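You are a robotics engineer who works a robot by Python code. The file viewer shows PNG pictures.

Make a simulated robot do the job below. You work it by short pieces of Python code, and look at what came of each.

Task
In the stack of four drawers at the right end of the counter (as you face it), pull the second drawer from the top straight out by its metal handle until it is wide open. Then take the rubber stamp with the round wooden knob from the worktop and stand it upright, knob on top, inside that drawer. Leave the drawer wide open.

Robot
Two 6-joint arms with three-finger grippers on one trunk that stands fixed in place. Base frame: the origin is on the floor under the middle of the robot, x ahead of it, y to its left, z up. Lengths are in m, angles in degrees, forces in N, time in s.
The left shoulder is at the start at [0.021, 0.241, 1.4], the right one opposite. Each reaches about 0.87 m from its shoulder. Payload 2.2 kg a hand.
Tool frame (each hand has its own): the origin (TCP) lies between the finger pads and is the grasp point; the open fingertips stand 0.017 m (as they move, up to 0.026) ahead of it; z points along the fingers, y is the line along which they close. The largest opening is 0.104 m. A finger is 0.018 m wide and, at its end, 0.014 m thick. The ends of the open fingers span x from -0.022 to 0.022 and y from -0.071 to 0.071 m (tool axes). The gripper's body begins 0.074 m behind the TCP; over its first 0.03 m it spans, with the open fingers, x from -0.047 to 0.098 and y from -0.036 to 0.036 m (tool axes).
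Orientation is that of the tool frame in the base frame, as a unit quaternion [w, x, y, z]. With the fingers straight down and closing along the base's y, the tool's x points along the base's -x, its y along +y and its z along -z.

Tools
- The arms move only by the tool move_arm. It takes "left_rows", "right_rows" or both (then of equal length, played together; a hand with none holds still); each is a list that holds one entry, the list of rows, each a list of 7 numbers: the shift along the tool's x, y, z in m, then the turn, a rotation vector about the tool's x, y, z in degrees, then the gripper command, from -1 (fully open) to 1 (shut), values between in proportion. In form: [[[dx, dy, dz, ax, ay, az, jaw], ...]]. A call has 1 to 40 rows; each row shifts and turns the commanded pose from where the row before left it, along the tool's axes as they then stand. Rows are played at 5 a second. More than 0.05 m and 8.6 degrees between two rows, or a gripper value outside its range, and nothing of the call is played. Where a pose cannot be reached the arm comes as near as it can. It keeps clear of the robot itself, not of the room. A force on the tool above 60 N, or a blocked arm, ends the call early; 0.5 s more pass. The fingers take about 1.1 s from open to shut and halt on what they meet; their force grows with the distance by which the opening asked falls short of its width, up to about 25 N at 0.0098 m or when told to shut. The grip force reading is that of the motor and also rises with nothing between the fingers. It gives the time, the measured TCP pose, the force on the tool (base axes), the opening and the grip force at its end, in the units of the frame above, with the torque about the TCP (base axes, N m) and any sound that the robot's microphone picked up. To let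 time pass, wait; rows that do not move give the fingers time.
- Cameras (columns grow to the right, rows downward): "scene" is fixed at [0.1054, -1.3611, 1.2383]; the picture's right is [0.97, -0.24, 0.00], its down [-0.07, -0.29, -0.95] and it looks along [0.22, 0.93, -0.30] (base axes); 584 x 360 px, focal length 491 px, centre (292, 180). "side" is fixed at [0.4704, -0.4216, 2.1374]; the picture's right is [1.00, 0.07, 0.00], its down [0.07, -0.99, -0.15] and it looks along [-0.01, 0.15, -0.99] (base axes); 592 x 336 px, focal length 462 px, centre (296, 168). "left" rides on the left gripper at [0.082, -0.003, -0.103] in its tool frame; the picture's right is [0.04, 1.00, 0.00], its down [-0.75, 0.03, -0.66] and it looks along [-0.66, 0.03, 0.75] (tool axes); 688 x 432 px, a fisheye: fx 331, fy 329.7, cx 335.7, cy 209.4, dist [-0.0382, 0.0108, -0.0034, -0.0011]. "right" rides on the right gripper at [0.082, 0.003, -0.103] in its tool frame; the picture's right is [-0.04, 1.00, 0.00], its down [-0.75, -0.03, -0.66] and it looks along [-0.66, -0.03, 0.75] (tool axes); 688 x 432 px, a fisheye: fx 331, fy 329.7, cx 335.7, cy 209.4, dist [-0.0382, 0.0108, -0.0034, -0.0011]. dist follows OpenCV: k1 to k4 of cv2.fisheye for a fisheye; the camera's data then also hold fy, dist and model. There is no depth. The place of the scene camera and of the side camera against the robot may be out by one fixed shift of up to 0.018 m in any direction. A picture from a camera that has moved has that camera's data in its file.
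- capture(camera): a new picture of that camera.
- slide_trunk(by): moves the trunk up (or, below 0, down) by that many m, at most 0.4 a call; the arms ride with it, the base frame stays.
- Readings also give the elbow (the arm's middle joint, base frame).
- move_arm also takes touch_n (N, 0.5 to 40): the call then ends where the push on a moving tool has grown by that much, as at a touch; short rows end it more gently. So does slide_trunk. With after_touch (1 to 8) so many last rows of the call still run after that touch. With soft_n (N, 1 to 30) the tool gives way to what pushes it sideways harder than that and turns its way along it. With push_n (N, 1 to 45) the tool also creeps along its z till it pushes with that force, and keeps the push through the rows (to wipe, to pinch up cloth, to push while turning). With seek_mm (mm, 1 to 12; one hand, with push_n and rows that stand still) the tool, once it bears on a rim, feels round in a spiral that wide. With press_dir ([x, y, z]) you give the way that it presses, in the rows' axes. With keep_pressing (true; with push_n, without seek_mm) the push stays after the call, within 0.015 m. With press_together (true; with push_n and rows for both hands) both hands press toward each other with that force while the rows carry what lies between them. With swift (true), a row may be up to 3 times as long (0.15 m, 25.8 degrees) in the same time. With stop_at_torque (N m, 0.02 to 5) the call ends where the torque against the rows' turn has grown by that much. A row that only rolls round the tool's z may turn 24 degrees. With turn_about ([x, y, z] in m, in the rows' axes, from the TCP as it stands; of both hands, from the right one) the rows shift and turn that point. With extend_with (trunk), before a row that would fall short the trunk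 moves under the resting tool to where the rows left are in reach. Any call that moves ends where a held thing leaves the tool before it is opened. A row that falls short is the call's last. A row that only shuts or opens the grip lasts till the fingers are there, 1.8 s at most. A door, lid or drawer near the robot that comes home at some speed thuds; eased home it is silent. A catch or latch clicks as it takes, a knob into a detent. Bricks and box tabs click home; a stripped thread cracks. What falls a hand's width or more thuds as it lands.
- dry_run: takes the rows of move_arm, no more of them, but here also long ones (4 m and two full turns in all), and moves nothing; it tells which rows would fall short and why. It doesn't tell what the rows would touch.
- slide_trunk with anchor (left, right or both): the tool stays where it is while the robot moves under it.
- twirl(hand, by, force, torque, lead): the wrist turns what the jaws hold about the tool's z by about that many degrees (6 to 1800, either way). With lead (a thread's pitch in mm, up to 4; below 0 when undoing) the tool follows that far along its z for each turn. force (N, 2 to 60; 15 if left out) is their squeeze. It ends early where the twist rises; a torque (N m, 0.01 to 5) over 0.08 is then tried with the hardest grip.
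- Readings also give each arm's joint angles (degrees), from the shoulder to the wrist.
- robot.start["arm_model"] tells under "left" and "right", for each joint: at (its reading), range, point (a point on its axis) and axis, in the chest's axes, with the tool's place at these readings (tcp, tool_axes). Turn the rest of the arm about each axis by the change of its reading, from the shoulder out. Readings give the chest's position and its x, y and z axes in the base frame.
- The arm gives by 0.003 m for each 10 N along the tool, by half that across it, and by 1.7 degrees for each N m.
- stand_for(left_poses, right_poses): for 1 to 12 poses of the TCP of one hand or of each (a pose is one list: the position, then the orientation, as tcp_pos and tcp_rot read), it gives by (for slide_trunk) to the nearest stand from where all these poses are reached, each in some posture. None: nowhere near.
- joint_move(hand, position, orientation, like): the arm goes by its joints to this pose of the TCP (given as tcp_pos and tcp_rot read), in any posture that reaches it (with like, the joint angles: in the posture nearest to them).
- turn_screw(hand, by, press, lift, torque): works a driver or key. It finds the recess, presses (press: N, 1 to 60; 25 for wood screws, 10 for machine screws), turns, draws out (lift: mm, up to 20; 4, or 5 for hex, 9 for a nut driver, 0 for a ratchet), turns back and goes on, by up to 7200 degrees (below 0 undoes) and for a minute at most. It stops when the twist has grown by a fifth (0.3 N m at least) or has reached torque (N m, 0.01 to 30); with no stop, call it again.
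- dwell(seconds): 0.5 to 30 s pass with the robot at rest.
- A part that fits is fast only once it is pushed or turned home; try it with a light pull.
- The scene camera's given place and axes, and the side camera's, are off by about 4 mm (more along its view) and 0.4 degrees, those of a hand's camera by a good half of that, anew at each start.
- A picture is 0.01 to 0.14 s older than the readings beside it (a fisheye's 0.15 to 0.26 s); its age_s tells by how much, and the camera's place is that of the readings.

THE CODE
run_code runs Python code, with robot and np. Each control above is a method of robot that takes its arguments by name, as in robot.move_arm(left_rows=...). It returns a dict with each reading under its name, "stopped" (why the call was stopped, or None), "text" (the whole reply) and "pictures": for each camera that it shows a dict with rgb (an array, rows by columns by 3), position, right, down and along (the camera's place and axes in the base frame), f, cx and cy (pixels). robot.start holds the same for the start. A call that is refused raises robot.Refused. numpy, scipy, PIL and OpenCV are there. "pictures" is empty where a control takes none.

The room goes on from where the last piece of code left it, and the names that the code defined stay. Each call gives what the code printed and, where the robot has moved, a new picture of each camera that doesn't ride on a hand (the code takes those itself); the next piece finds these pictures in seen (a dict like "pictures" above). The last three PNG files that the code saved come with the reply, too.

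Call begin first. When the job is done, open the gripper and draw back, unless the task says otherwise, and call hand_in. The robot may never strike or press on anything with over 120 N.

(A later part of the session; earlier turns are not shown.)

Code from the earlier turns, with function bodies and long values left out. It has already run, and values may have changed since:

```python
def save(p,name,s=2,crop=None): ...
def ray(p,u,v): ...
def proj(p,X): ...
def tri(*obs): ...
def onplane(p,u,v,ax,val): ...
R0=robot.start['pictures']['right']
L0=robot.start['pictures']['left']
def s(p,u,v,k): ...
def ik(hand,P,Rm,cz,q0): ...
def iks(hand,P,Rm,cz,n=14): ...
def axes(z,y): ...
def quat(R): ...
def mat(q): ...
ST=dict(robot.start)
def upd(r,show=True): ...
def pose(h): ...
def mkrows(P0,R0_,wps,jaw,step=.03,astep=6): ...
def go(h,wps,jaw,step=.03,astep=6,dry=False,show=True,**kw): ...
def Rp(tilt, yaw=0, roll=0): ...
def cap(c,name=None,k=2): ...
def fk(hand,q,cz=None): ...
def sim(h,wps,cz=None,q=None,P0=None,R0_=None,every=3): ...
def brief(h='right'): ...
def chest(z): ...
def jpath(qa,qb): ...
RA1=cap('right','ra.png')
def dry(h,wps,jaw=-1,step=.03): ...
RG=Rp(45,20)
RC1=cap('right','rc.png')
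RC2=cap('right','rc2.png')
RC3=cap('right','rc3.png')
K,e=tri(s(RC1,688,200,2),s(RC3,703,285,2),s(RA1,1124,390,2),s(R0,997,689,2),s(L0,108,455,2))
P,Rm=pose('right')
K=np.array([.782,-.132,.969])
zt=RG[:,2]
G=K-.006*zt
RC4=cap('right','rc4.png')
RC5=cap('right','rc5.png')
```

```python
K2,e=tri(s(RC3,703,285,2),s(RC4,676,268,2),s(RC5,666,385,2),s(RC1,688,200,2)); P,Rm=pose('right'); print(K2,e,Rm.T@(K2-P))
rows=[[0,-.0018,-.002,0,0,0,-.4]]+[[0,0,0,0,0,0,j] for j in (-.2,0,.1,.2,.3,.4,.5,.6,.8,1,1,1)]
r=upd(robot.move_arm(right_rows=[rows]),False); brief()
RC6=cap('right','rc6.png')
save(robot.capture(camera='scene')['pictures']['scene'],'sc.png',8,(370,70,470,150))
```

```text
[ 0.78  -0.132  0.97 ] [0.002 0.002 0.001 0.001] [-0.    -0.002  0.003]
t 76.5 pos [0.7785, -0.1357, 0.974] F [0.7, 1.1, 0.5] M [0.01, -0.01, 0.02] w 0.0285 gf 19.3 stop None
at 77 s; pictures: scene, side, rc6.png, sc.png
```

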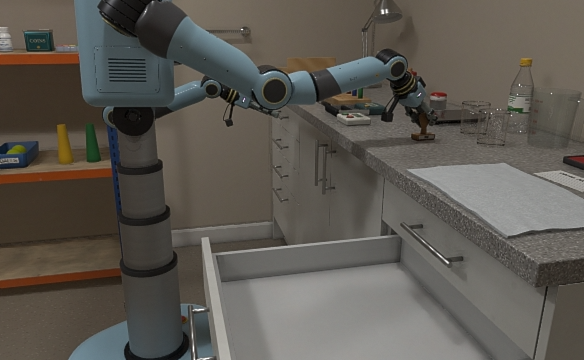

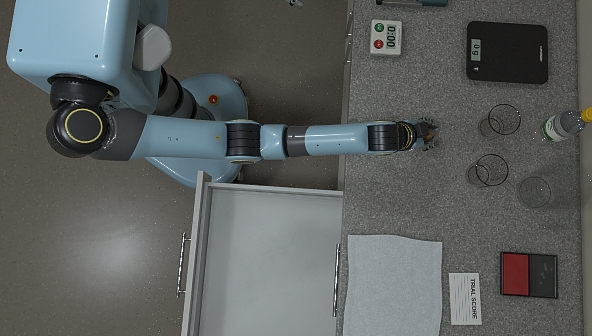

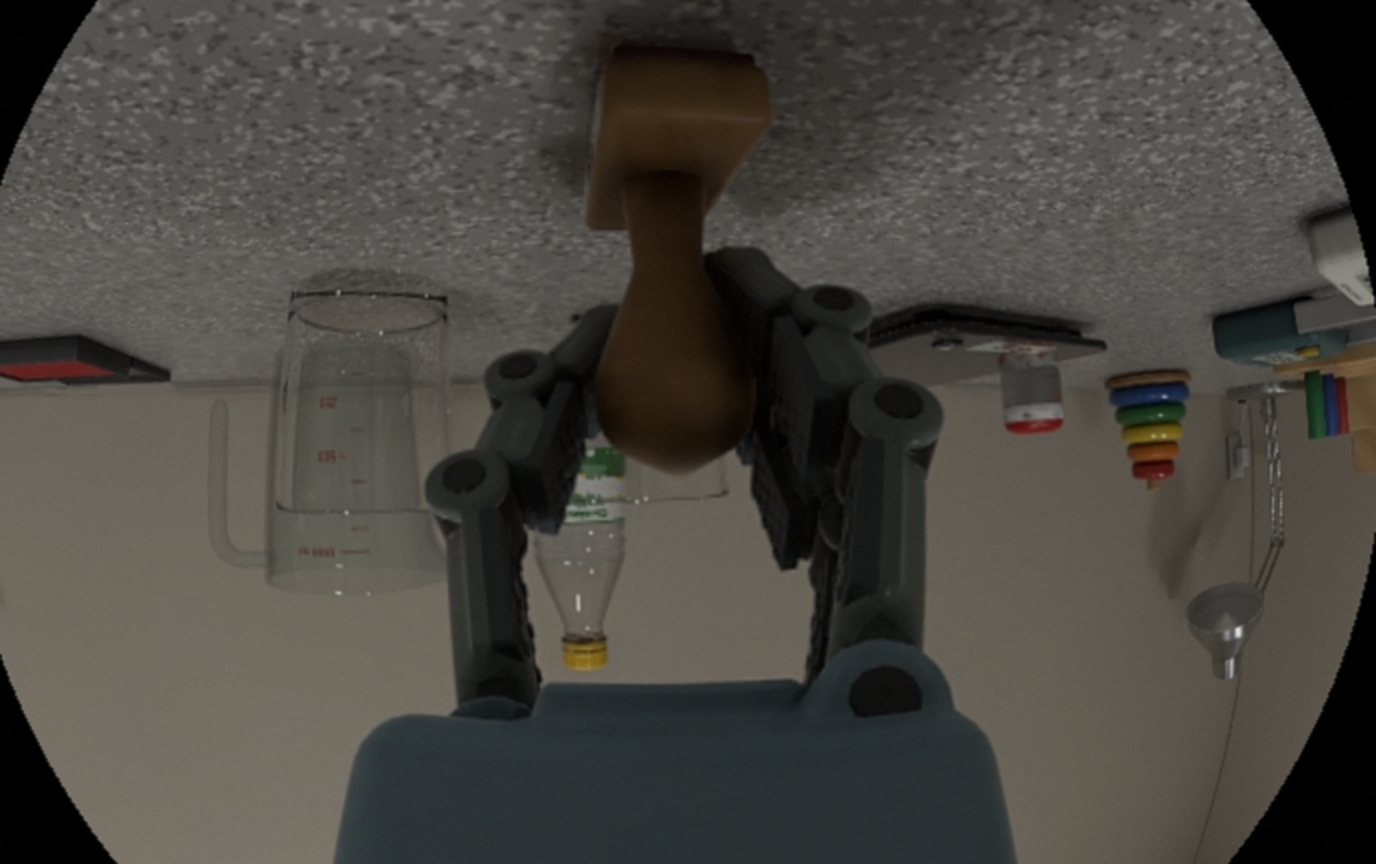

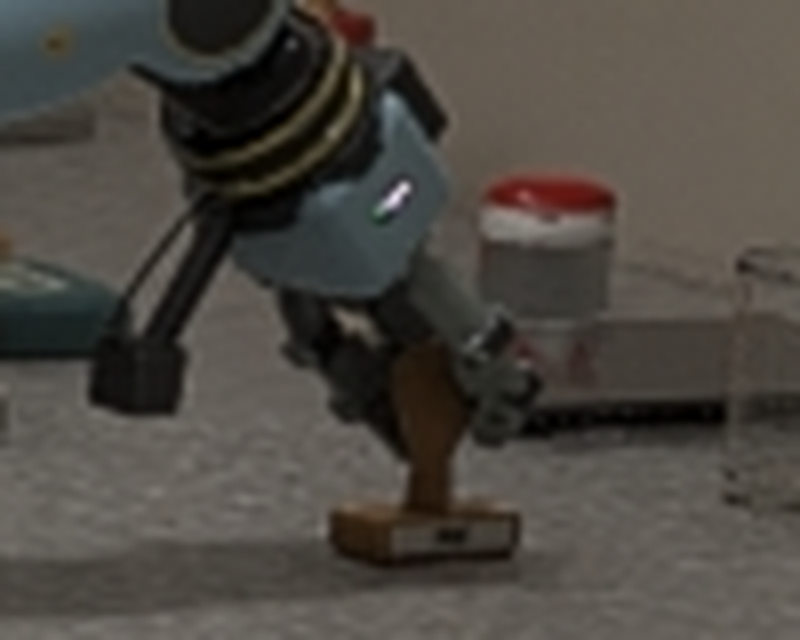

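```python
PG,RGm=pose('right')
r=go('right',[(PG+[-.005,0,.03],RG),(PG+[-.03,-.01,.075],RG)],1,step=.01,show=False); brief()
RC7=cap('right','rc7.png')
save(robot.capture(camera='scene')['pictures']['scene'],'sc.png',8,(360,50,460,150))
```

```text
t 79.0 pos [0.7479, -0.1448, 1.0497] F [0.1, -0.4, -0.7] M [0.02, 0.0, 0.02] w 0.0285 gf 19.2 stop None
at 79 s; pictures: scene, side, rc7.png, sc.png
```

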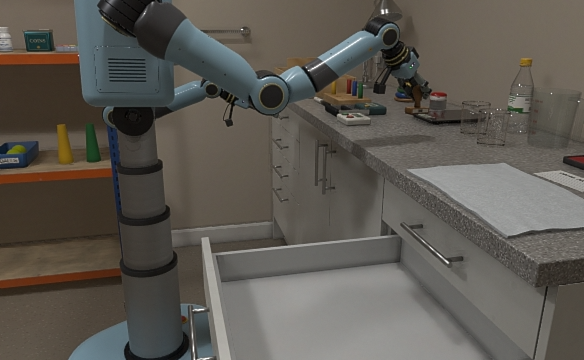

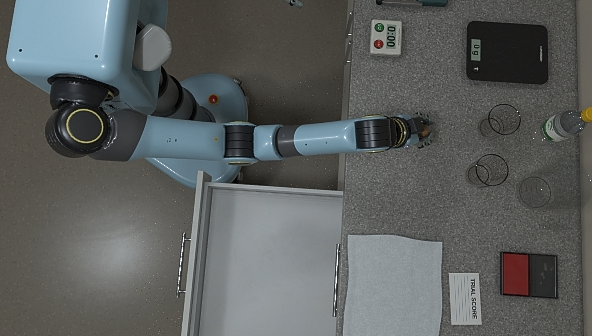

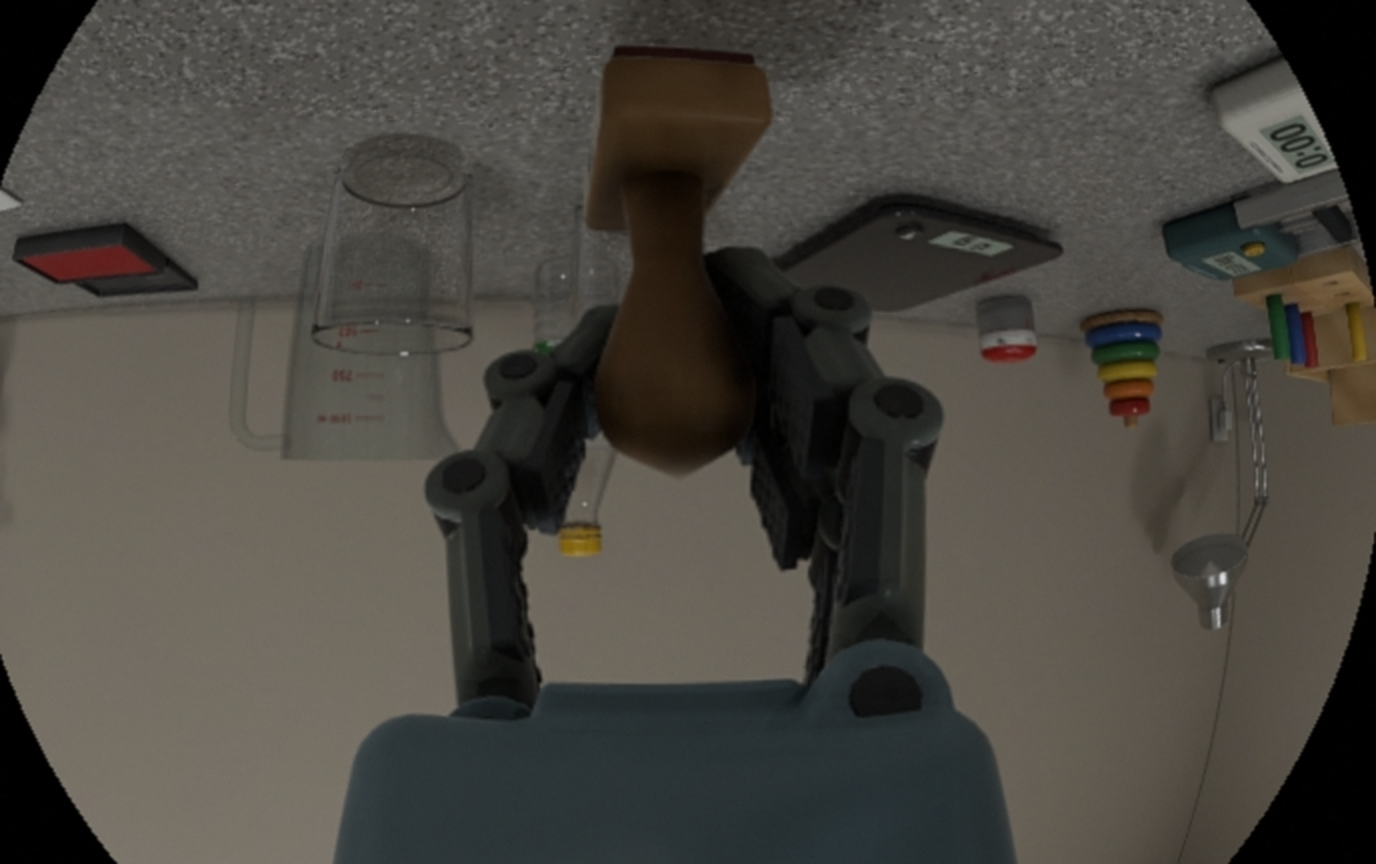

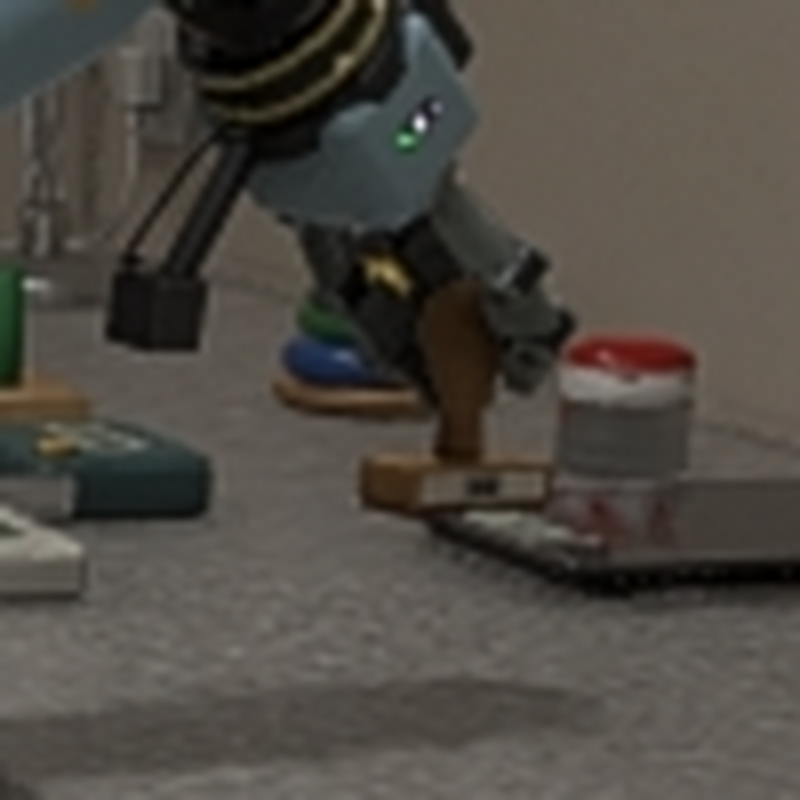

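```python
SC=robot.capture(camera='scene')['pictures']['scene']; SD=robot.capture(camera='side')['pictures']['side']
save(SC,'sc.png',4,(170,200,470,360)); save(SD,'sd.png',5,(170,160,370,336))
RD=Rp(45,-10)
w=[([.66,-.33,1.045],Rp(45,5)),([.53,-.50,1.02],RD),([.46,-.52,.95],RD),([.43,-.50,.80],RD),([.43,-.50,.66],RD)]
sim('right',w); dry('right',w,1)
```

```text
0 [ 0.735 -0.171  1.049] [ 51.  -3.   0.  73.  10. -79. -15.] 0.0 elbow [ 0.309 -0.224  1.055] wrist [ 0.592 -0.218  1.199]
3 [ 0.698 -0.251  1.047] [ 44.   6.   0.  86.  14. -84. -10.] 0.0 elbow [ 0.283 -0.275  1.025] wrist [ 0.551 -0.281  1.197]
6 [ 0.66  -0.33   1.045] [ 39.  17.   0.  94.  20. -86.  -3.] 0.0 elbow [ 0.251 -0.34   1.011] wrist [ 0.511 -0.343  1.195]
9 [ 0.611 -0.394  1.036] [ 30.  29.   0. 102.  28. -84.   6.] 0.0 elbow [ 0.198 -0.41   1.008] wrist [ 0.461 -0.392  1.186]
12 [ 0.563 -0.458  1.026] [ 19.  46.   0. 107.  37. -76.  18.] 0.0 elbow [ 0.13  -0.489  1.039] wrist [ 0.413 -0.441  1.176]
15 [ 0.513 -0.505  1.002] [  1.  68.   0. 111.  44. -58.  35.] 0.0 elbow [ 0.058 -0.558  1.125] wrist [ 0.365 -0.479  1.152]
17 [ 0.478 -0.515  0.967] [-23.  90.   0. 113.  36. -37.  64.] 0.27 elbow [ 0.057 -0.584  1.244] wrist [ 0.333 -0.487  1.117]
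18 [ 0.46 -0.52  0.95] [-27.  90.   0. 113.  31. -36.  69.] 1.05 elbow [ 0.056 -0.584  1.242] wrist [ 0.323 -0.487  1.097]
19 [ 0.455 -0.517  0.925] [-31.  90.   0. 113.  23. -33.  75.] 0.24 elbow [ 0.055 -0.584  1.24 ] wrist [ 0.309 -0.489  1.074]
21 [ 0.445 -0.51   0.875] [-22.  67.   0. 110.  27. -39.  49.] 0.0 elbow [ 0.003 -0.557  1.122] wrist [ 0.297 -0.484  1.025]
24 [ 0.43 -0.5   0.8 ] [-19.  50.   0. 103.  23. -36.  34.] 0.0 elbow [-0.021 -0.504  1.04 ] wrist [ 0.282 -0.474  0.95 ]
27 [ 0.43  -0.5    0.716] [-13.  37.   0.  87.  25. -29.  17.] 0.0 elbow [-0.012 -0.447  0.983] wrist [ 0.282 -0.474  0.866]
end [ -8.  30.   0.  74.  30. -21.   3.]
30 right hand would fall short: row 18, 19 (row 18: the arm can't take that pose from this posture; short by 0.008 m and 0.0 degrees; another posture of the arm reaches the last pose; with extend_with the robot looks for a place from which the rows are in reach)
at 79 s; pictures: scene, side, sc.png, sd.png
```

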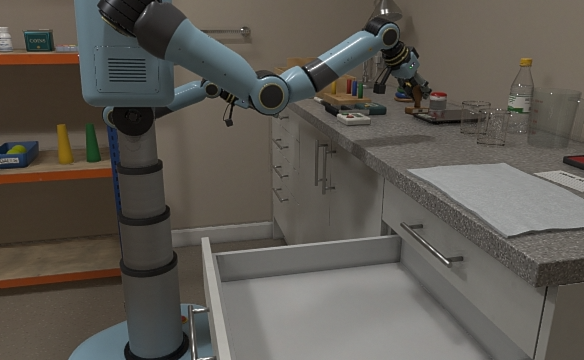

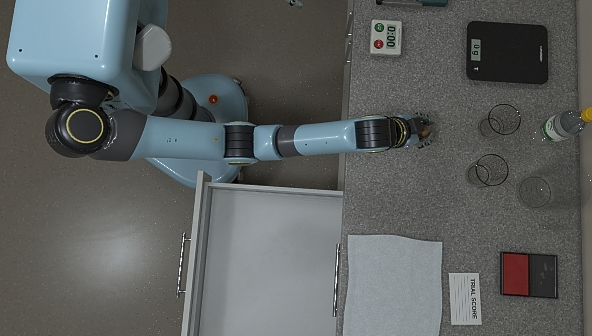

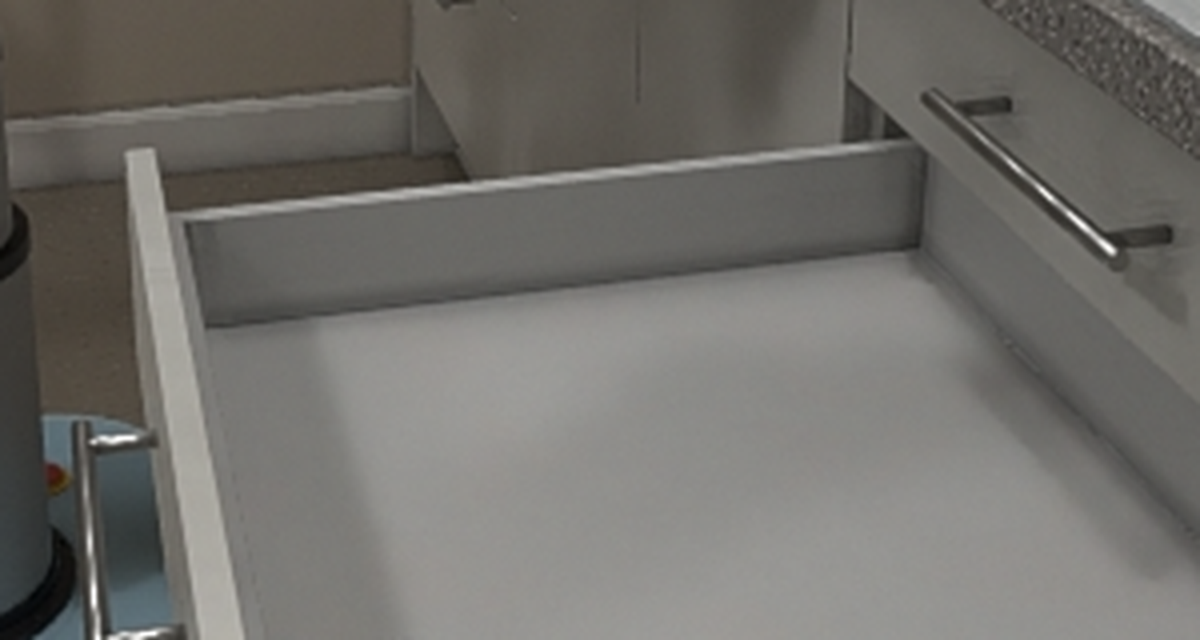

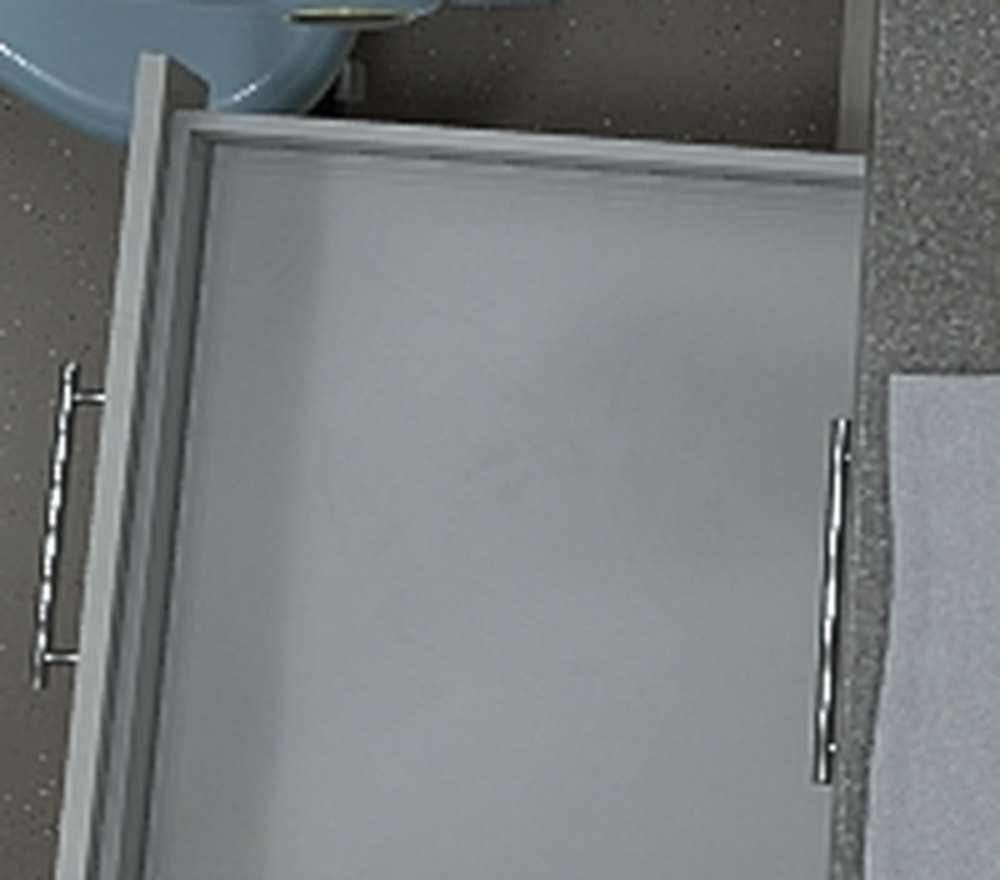

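```python
def sc(u,v): return (SC,(u+.5)/4-.5+170,(v+.5)/4-.5+200)
def sd(u,v): return (SD,(u+.5)/5-.5+170,(v+.5)/5-.5+160)
print('floor corner',tri(sc(206,326),sd(214,145)))
print('wall top',tri(sc(188,222),sd(192,130)))
print('front top',tri(sc(128,152),sd(143,55)))
print('handle end',tri(sc(81,423),sd(70,366)))
RD=Rp(45,0)
w=[([.66,-.27,1.045],Rp(45,8)),([.515,-.36,1.02],RD),([.48,-.38,.92],RD),([.44,-.45,.78],RD),([.44,-.45,.66],RD)]
sim('right',w,every=2); dry('right',w,1)
```

```text
floor corner (array([ 0.188, -0.283,  0.64 ]), array([0., 0.]))
wall top (array([ 0.184, -0.28 ,  0.709]), array([0.003, 0.003]))
front top (array([ 0.154, -0.239,  0.74 ]), array([0.004, 0.004]))
handle end (array([ 0.113, -0.43 ,  0.672]), array([0.004, 0.004]))
0 [ 0.733 -0.166  1.049] [ 51.  -4.   0.  74.   9. -79. -15.] 0.0 elbow [ 0.307 -0.22   1.053] wrist [ 0.59  -0.213  1.199]
2 [ 0.704 -0.207  1.047] [ 46.   0.   0.  84.  10. -83. -11.] 0.0 elbow [ 0.288 -0.244  1.029] wrist [ 0.558 -0.244  1.197]
4 [ 0.675 -0.249  1.046] [ 41.   5.   0.  92.  12. -87.  -7.] 0.0 elbow [ 0.268 -0.273  1.01 ] wrist [ 0.527 -0.275  1.196]
6 [ 0.636 -0.285  1.041] [ 35.  11.   0. 101.  16. -89.  -3.] 0.0 elbow [ 0.239 -0.309  0.991] wrist [ 0.487 -0.302  1.191]
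8 [ 0.588 -0.315  1.032] [ 27.  19.   0. 111.  21. -90.   4.] 0.0 elbow [ 0.197 -0.354  0.977] wrist [ 0.438 -0.325  1.182]
10 [ 0.539 -0.345  1.024] [ 19.  30.   0. 120.  27. -88.  14.] 0.0 elbow [ 0.144 -0.415  0.982] wrist [ 0.389 -0.348  1.174]
12 [ 0.506 -0.365  0.995] [  9.  40.   0. 124.  31. -79.  21.] 0.0 elbow [ 0.091 -0.461  0.998] wrist [ 0.356 -0.365  1.145]
14 [ 0.489 -0.375  0.945] [ -0.  42.   0. 122.  29. -69.  22.] 0.0 elbow [ 0.05 -0.47  1.  ] wrist [ 0.339 -0.375  1.095]
16 [ 0.473 -0.392  0.897] [ -7.  43.   0. 118.  28. -59.  22.] 0.0 elbow [ 0.019 -0.476  1.005] wrist [ 0.323 -0.392  1.047]
18 [ 0.46  -0.415  0.85 ] [-12.  44.   0. 112.  28. -49.  21.] 0.0 elbow [-0.001 -0.48   1.01 ] wrist [ 0.31  -0.415  1.   ]
20 [ 0.447 -0.438  0.803] [-15.  43.   0. 105.  30. -40.  16.] 0.0 elbow [-0.015 -0.475  1.007] wrist [ 0.297 -0.438  0.953]
22 [ 0.44 -0.45  0.75] [-14.  38.   0.  96.  32. -34.   6.] 0.0 elbow [-0.016 -0.451  0.987] wrist [ 0.29 -0.45  0.9 ]
24 [ 0.44 -0.45  0.69] [-10.  31.   0.  83.  37. -27.  -7.] 0.0 elbow [-0.002 -0.416  0.961] wrist [ 0.29 -0.45  0.84]
end [ -8.  28.   0.  76.  42. -24. -16.]
26 every row is in reach
at 79 s; pictures: scene, side
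```

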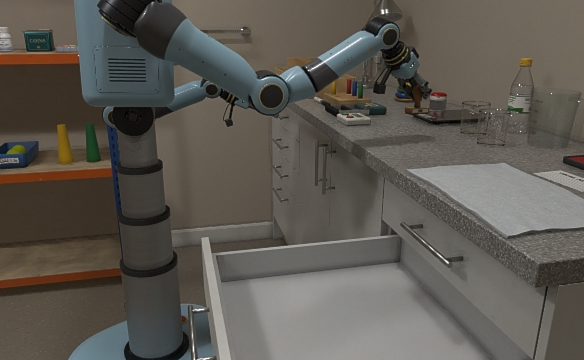

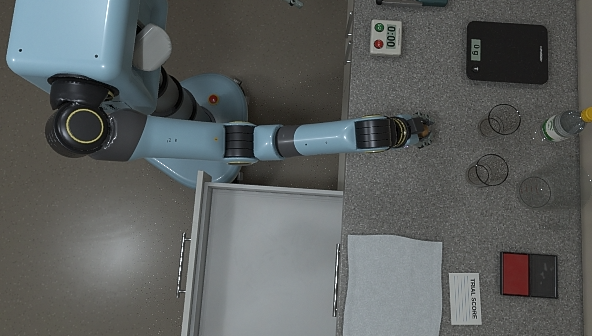

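```python
r=go('right',[([.66,-.27,1.05],Rp(45,8)),([.505,-.36,1.03],RD)],1,step=.015,show=False); brief()
if not r['stopped']:
    r=go('right',[([.47,-.385,.92],RD),([.43,-.45,.80],RD),([.43,-.46,.755],RD)],1,step=.015,show=False); brief()
RC8=cap('right','rc8.png')
save(robot.capture(camera='scene')['pictures']['scene'],'sc.png',5,(230,170,430,350))
```

```text
t 84.3 pos [0.5028, -0.3577, 1.0274] F [0.1, -0.9, -0.6] M [0.03, 0.0, 0.0] w 0.0285 gf 19.4 stop None
t 89.0 pos [0.4306, -0.4604, 0.7556] F [0.3, -1.1, -1.4] M [-0.01, -0.03, 0.02] w 0.0285 gf 19.9 stop None
at 89 s; pictures: scene, side, rc8.png, sc.png
```

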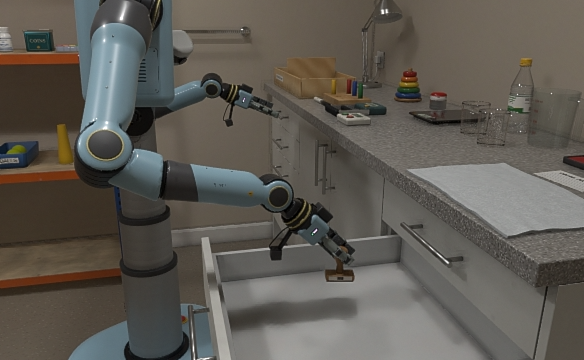

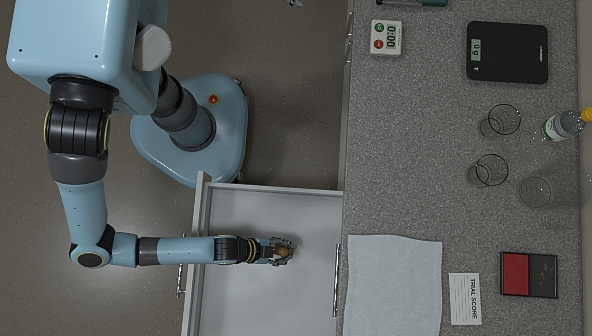

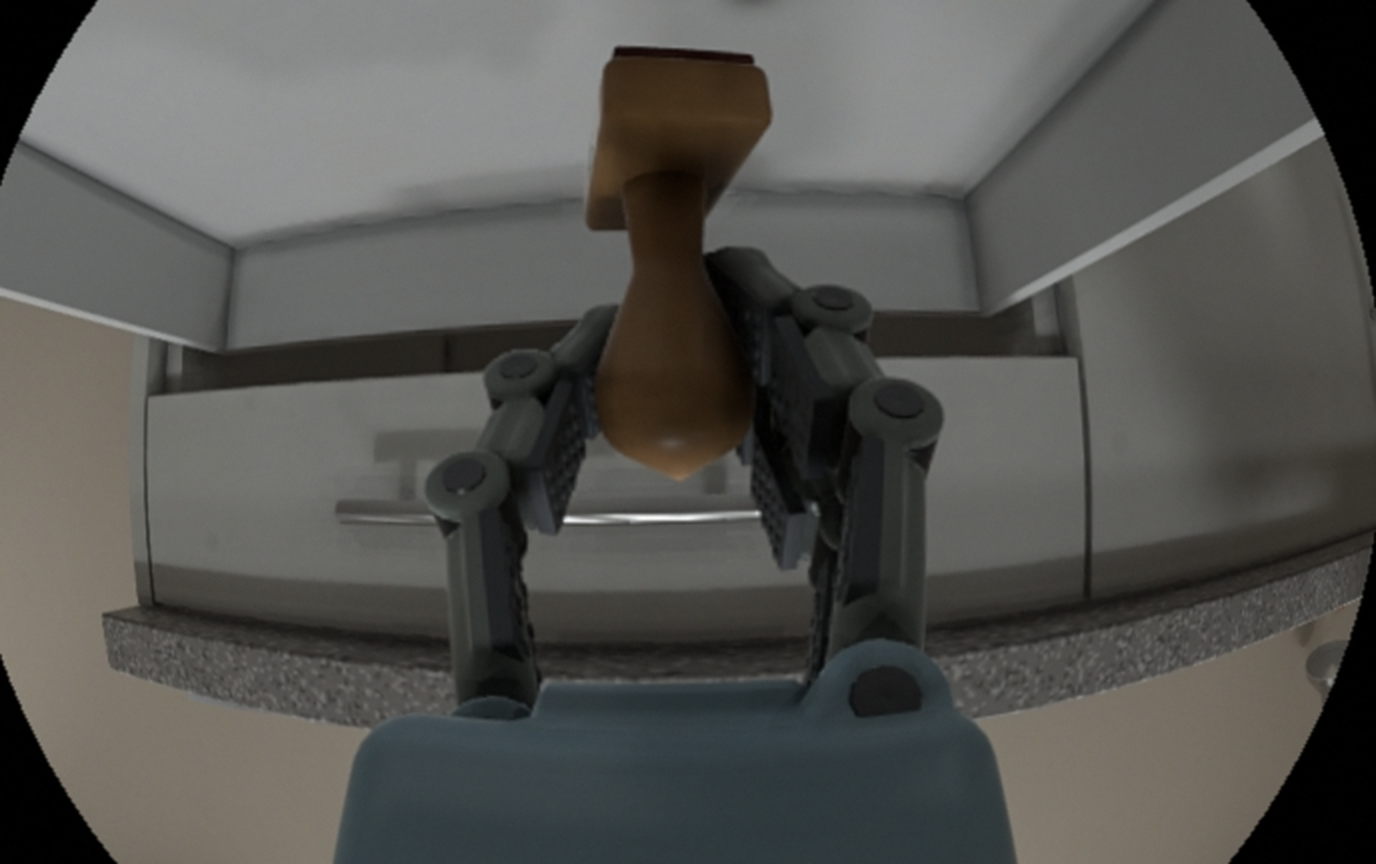

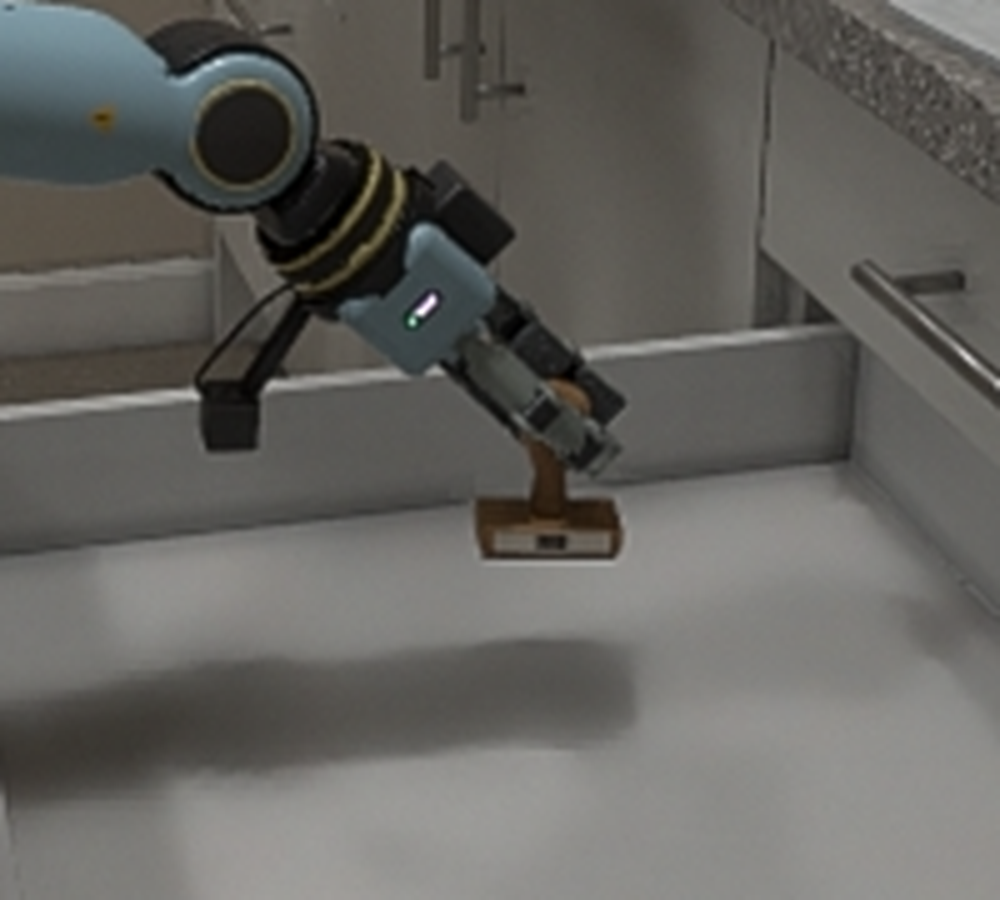

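```python
r=go('right',[([.43,-.46,.715],RD)],1,step=.005,touch_n=3,show=False); brief()
if not r['stopped']:
    r=go('right',[([.43,-.46,.665],RD)],1,step=.002,touch_n=2.5,show=False); brief()
r=upd(robot.dwell(seconds=.6),False); brief(); print(ST.get('right_mean force'))
RC9=cap('right','rc9.png')
save(robot.capture(camera='scene')['pictures']['scene'],'sc.png',5,(230,170,430,350))
```

```text
t 91.3 pos [0.4308, -0.4601, 0.7152] F [-0.3, 0.1, -0.8] M [0.01, -0.01, -0.01] w 0.0285 gf 19.1 stop None
t 96.3 pos [0.4293, -0.4611, 0.6761] F [-0.7, 0.4, 0.8] M [0.01, 0.0, -0.01] w 0.0285 gf 19.4 stop stopped in row 23 (right hand): the force on the tool changed by as much as was asked; the commanded pose now lies on the row's line, as far along as the tool got
t 96.9 pos [0.4293, -0.4611, 0.6761] F [0.2, -0.1, 0.6] M [-0.01, -0.01, 0.02] w 0.0285 gf 19.6 stop None
[0.03, -0.11, 0.55]
at 97 s; pictures: scene, side, rc9.png, sc.png
```

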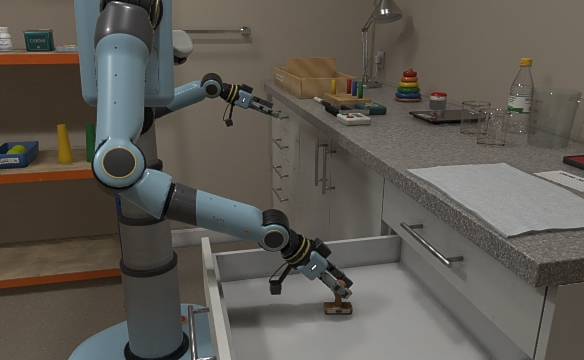

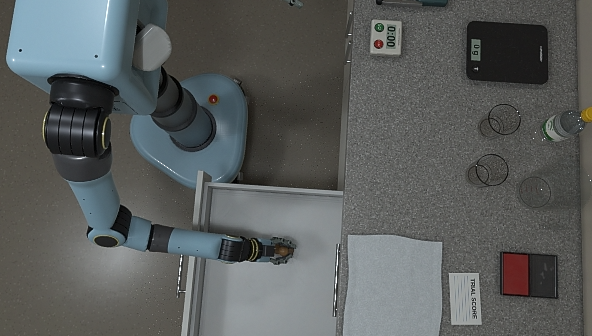

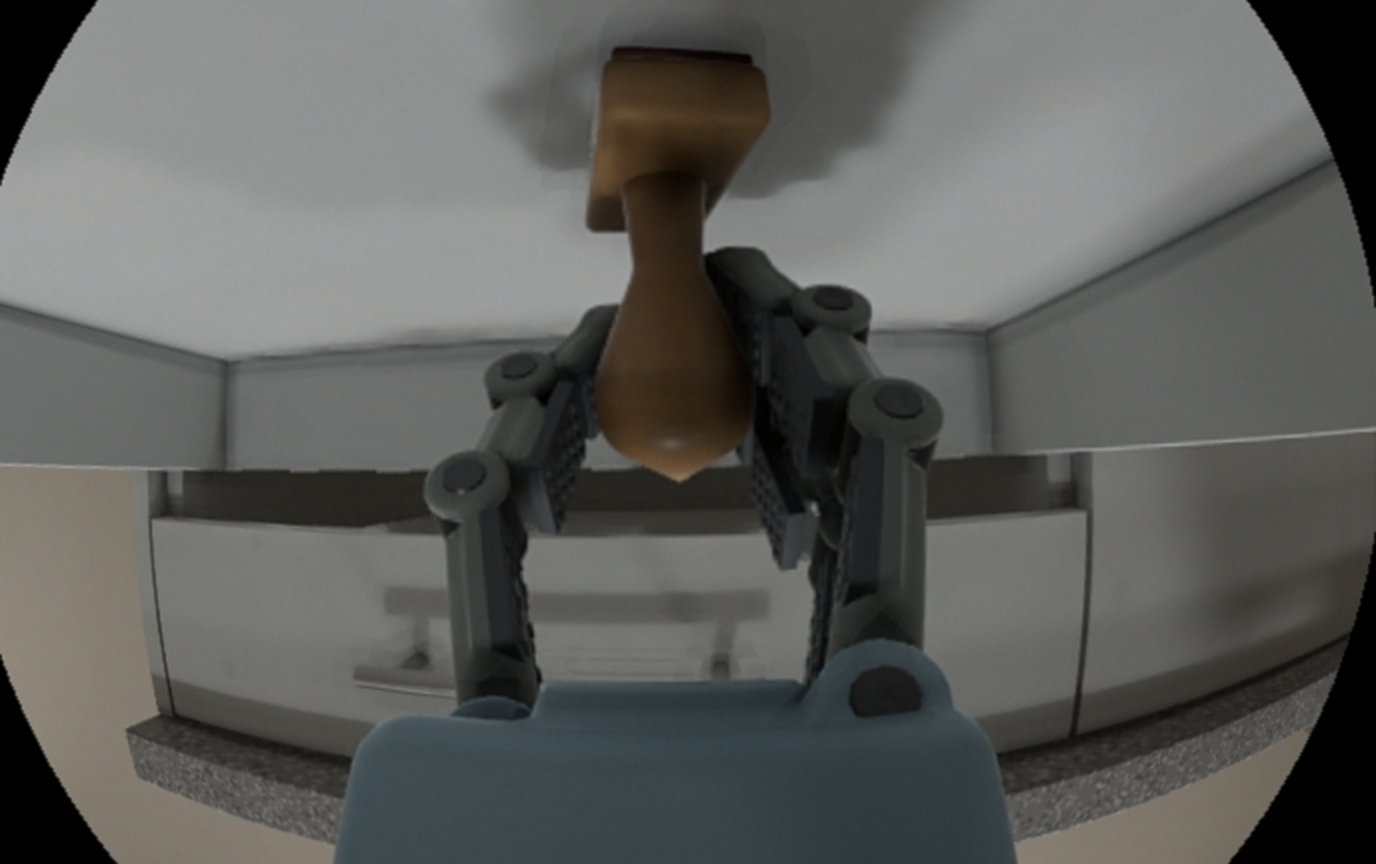

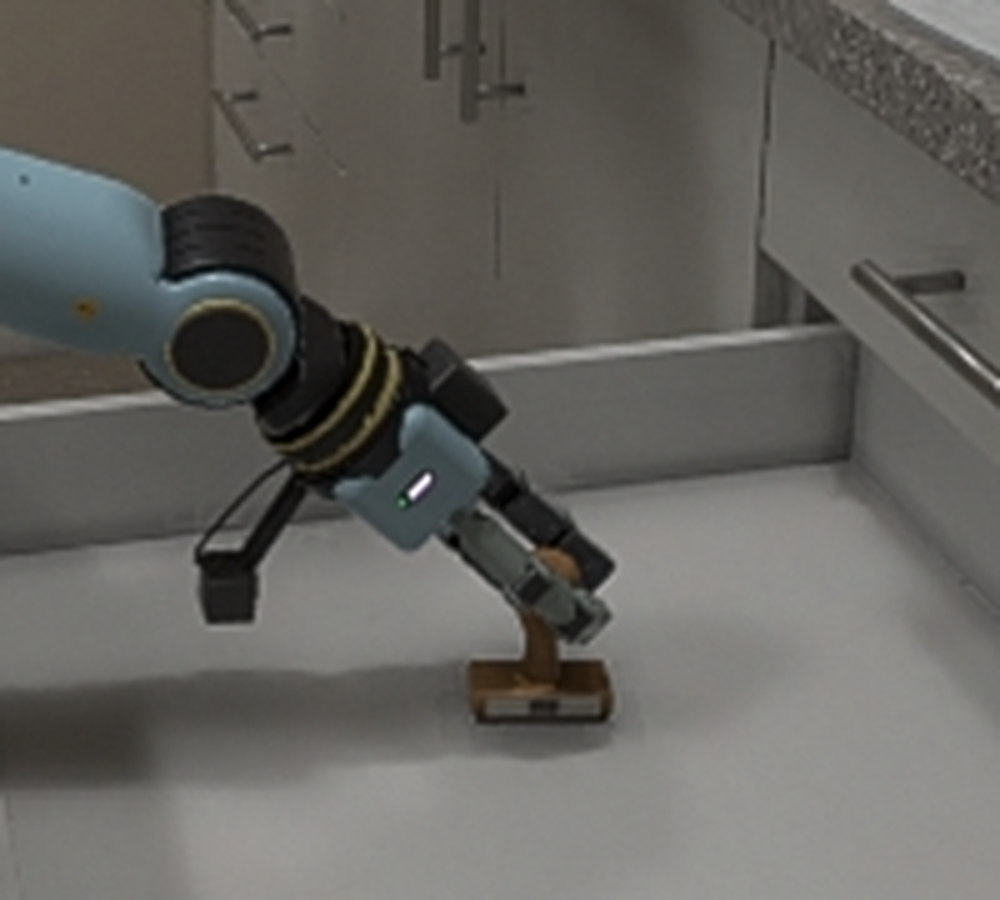

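```python
rows=[[0,0,0,0,0,0,j] for j in (.8,.65,.55,.48,.42,.36,.3,.2,.1,0,-.2,-.4,-.5,-.5)]
r=upd(robot.move_arm(right_rows=[rows]),False); brief(); print([l for l in r['text'].split('\n') if 'sound' in l or 'heard' in l])
RC10=cap('right','rc10.png')
save(robot.capture(camera='scene')['pictures']['scene'],'sc.png',5,(230,170,430,350))
```

```text
t 100.7 pos [0.4293, -0.4613, 0.6761] F [0.5, 0.6, 0.6] M [0.03, -0.01, 0.0] w 0.0778 gf 0.0 stop None
[]
at 101 s; pictures: scene, side, rc10.png, sc.png
```

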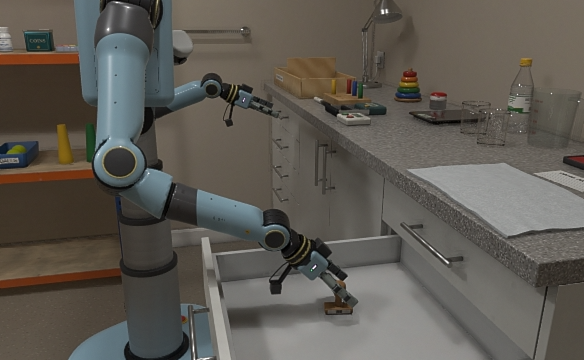

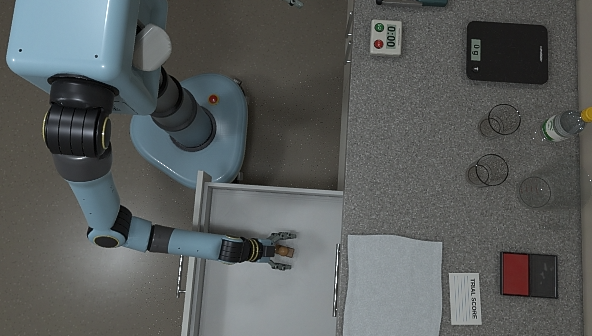

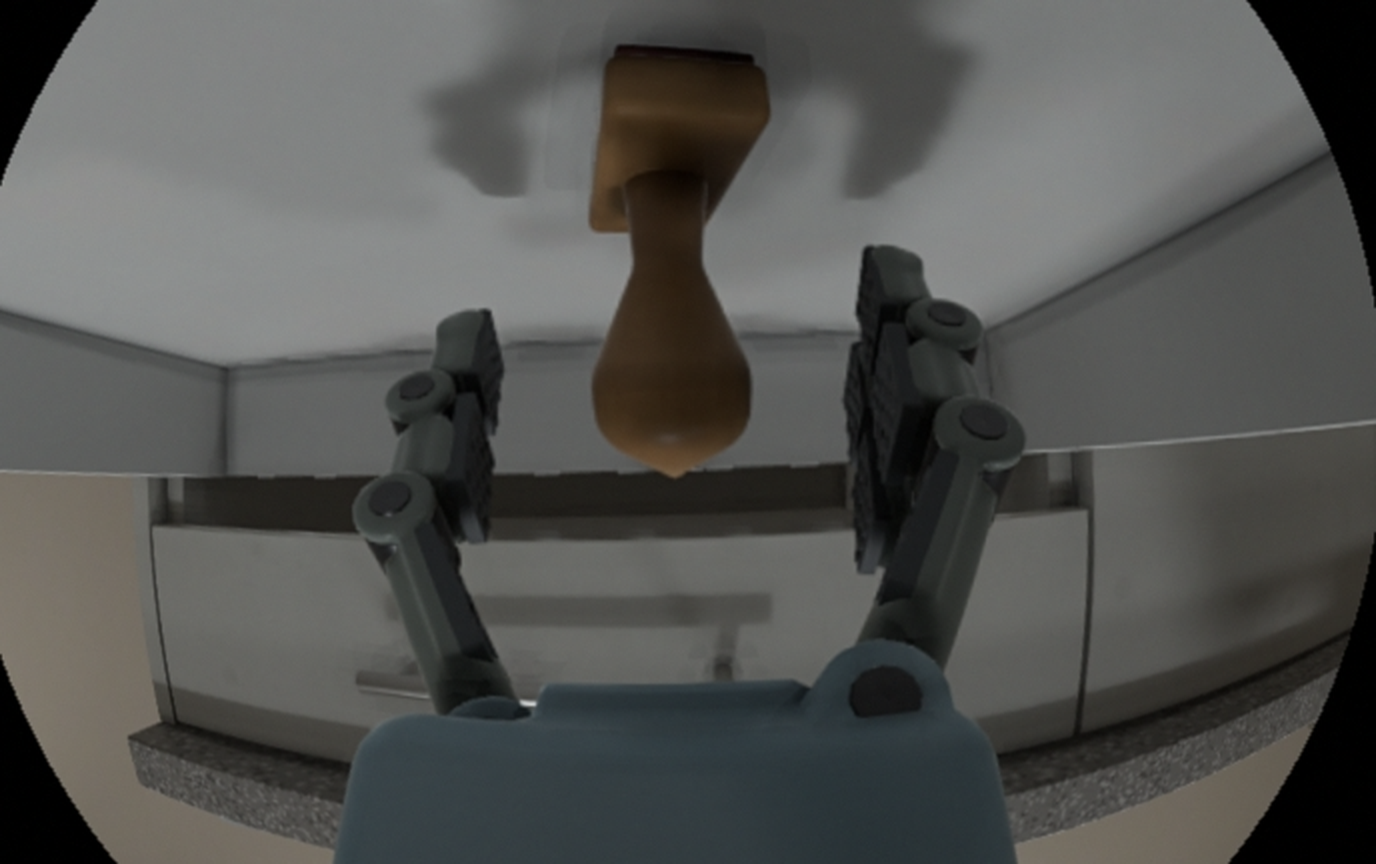

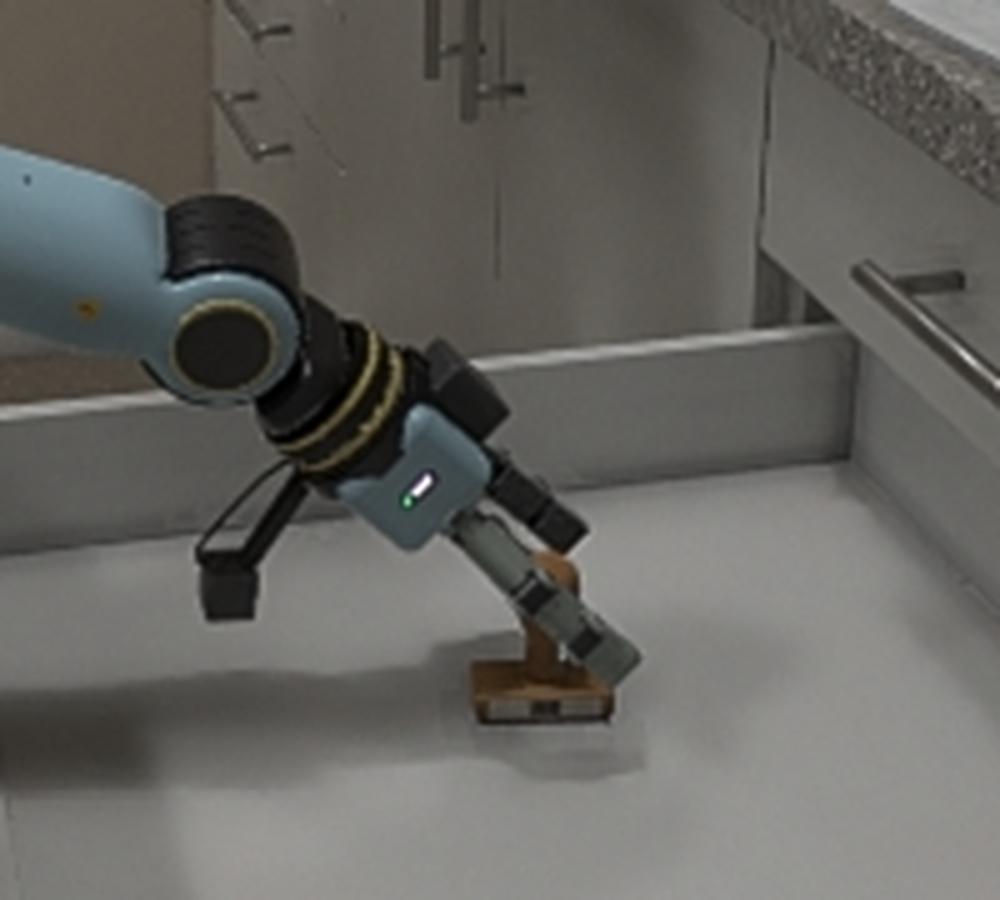

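```python
r=go('right',[([.41,-.461,.74],RD)],-.5,step=.01,show=False); brief()
r=go('right',[([.41,-.45,.80],RD)],-1,step=.02,show=False); brief()
RC11=cap('right','rc11.png')
r=upd(robot.slide_trunk(by=.14)); 
r=upd(robot.dwell(seconds=2),False)
SF=robot.capture(camera='scene')['pictures']['scene']; DF=robot.capture(camera='side')['pictures']['side']
save(SF,'sf.png',3); save(DF,'df.png',3)
```

```text
t 102.6 pos [0.4098, -0.4609, 0.7397] F [0.3, 0.2, 0.7] M [0.01, -0.01, 0.02] w 0.0778 gf 0.0 stop None
t 103.7 pos [0.409, -0.4489, 0.8003] F [0.3, -1.1, -0.6] M [0.04, 0.0, 0.01] w 0.1038 gf 0.1 stop None
time: 106.0
left_tcp_pos: [0.4208, 0.2802, 1.0756]
left_tcp_rot: [0.538, -0.002, 0.843, 0.001]
left_contact_force: [-0.4, 1.0, 0.5]
left_moment: [-0.02, 0.0, 0.02]
left_grip_width: 0.1042
left_gripper_force: 0.1
left_joint angles: [-21.6, 15.5, 0.0, 134.7, 1.0, -47.5, 15.0]
left_elbow: [-0.0724, 0.3331, 1.0775]
right_tcp_pos: [0.4098, -0.4476, 0.9393]
right_tcp_rot: [0.384, 0.001, 0.923, -0.001]
right_contact_force: [0.6, -0.1, -0.5]
right_moment: [-0.01, -0.02, -0.03]
right_grip_width: 0.1038
right_gripper_force: 0.1
right_joint angles: [-23.7, 48.4, 0.0, 107.5, 27.4, -34.9, 23.4]
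right_elbow: [-0.0424, -0.4955, 1.1765]
trunk travel left (down, up): [-0.589, 0.153]
chest position: [0.0014, -0.0004, 1.3953]
chest axes: [[1.0, 0.0, -0.0057], [0.0, 1.0, 0.0001], [0.0057, -0.0001, 1.0]]
at 108 s; pictures: scene, side, rc11.png, sf.png, df.png
```

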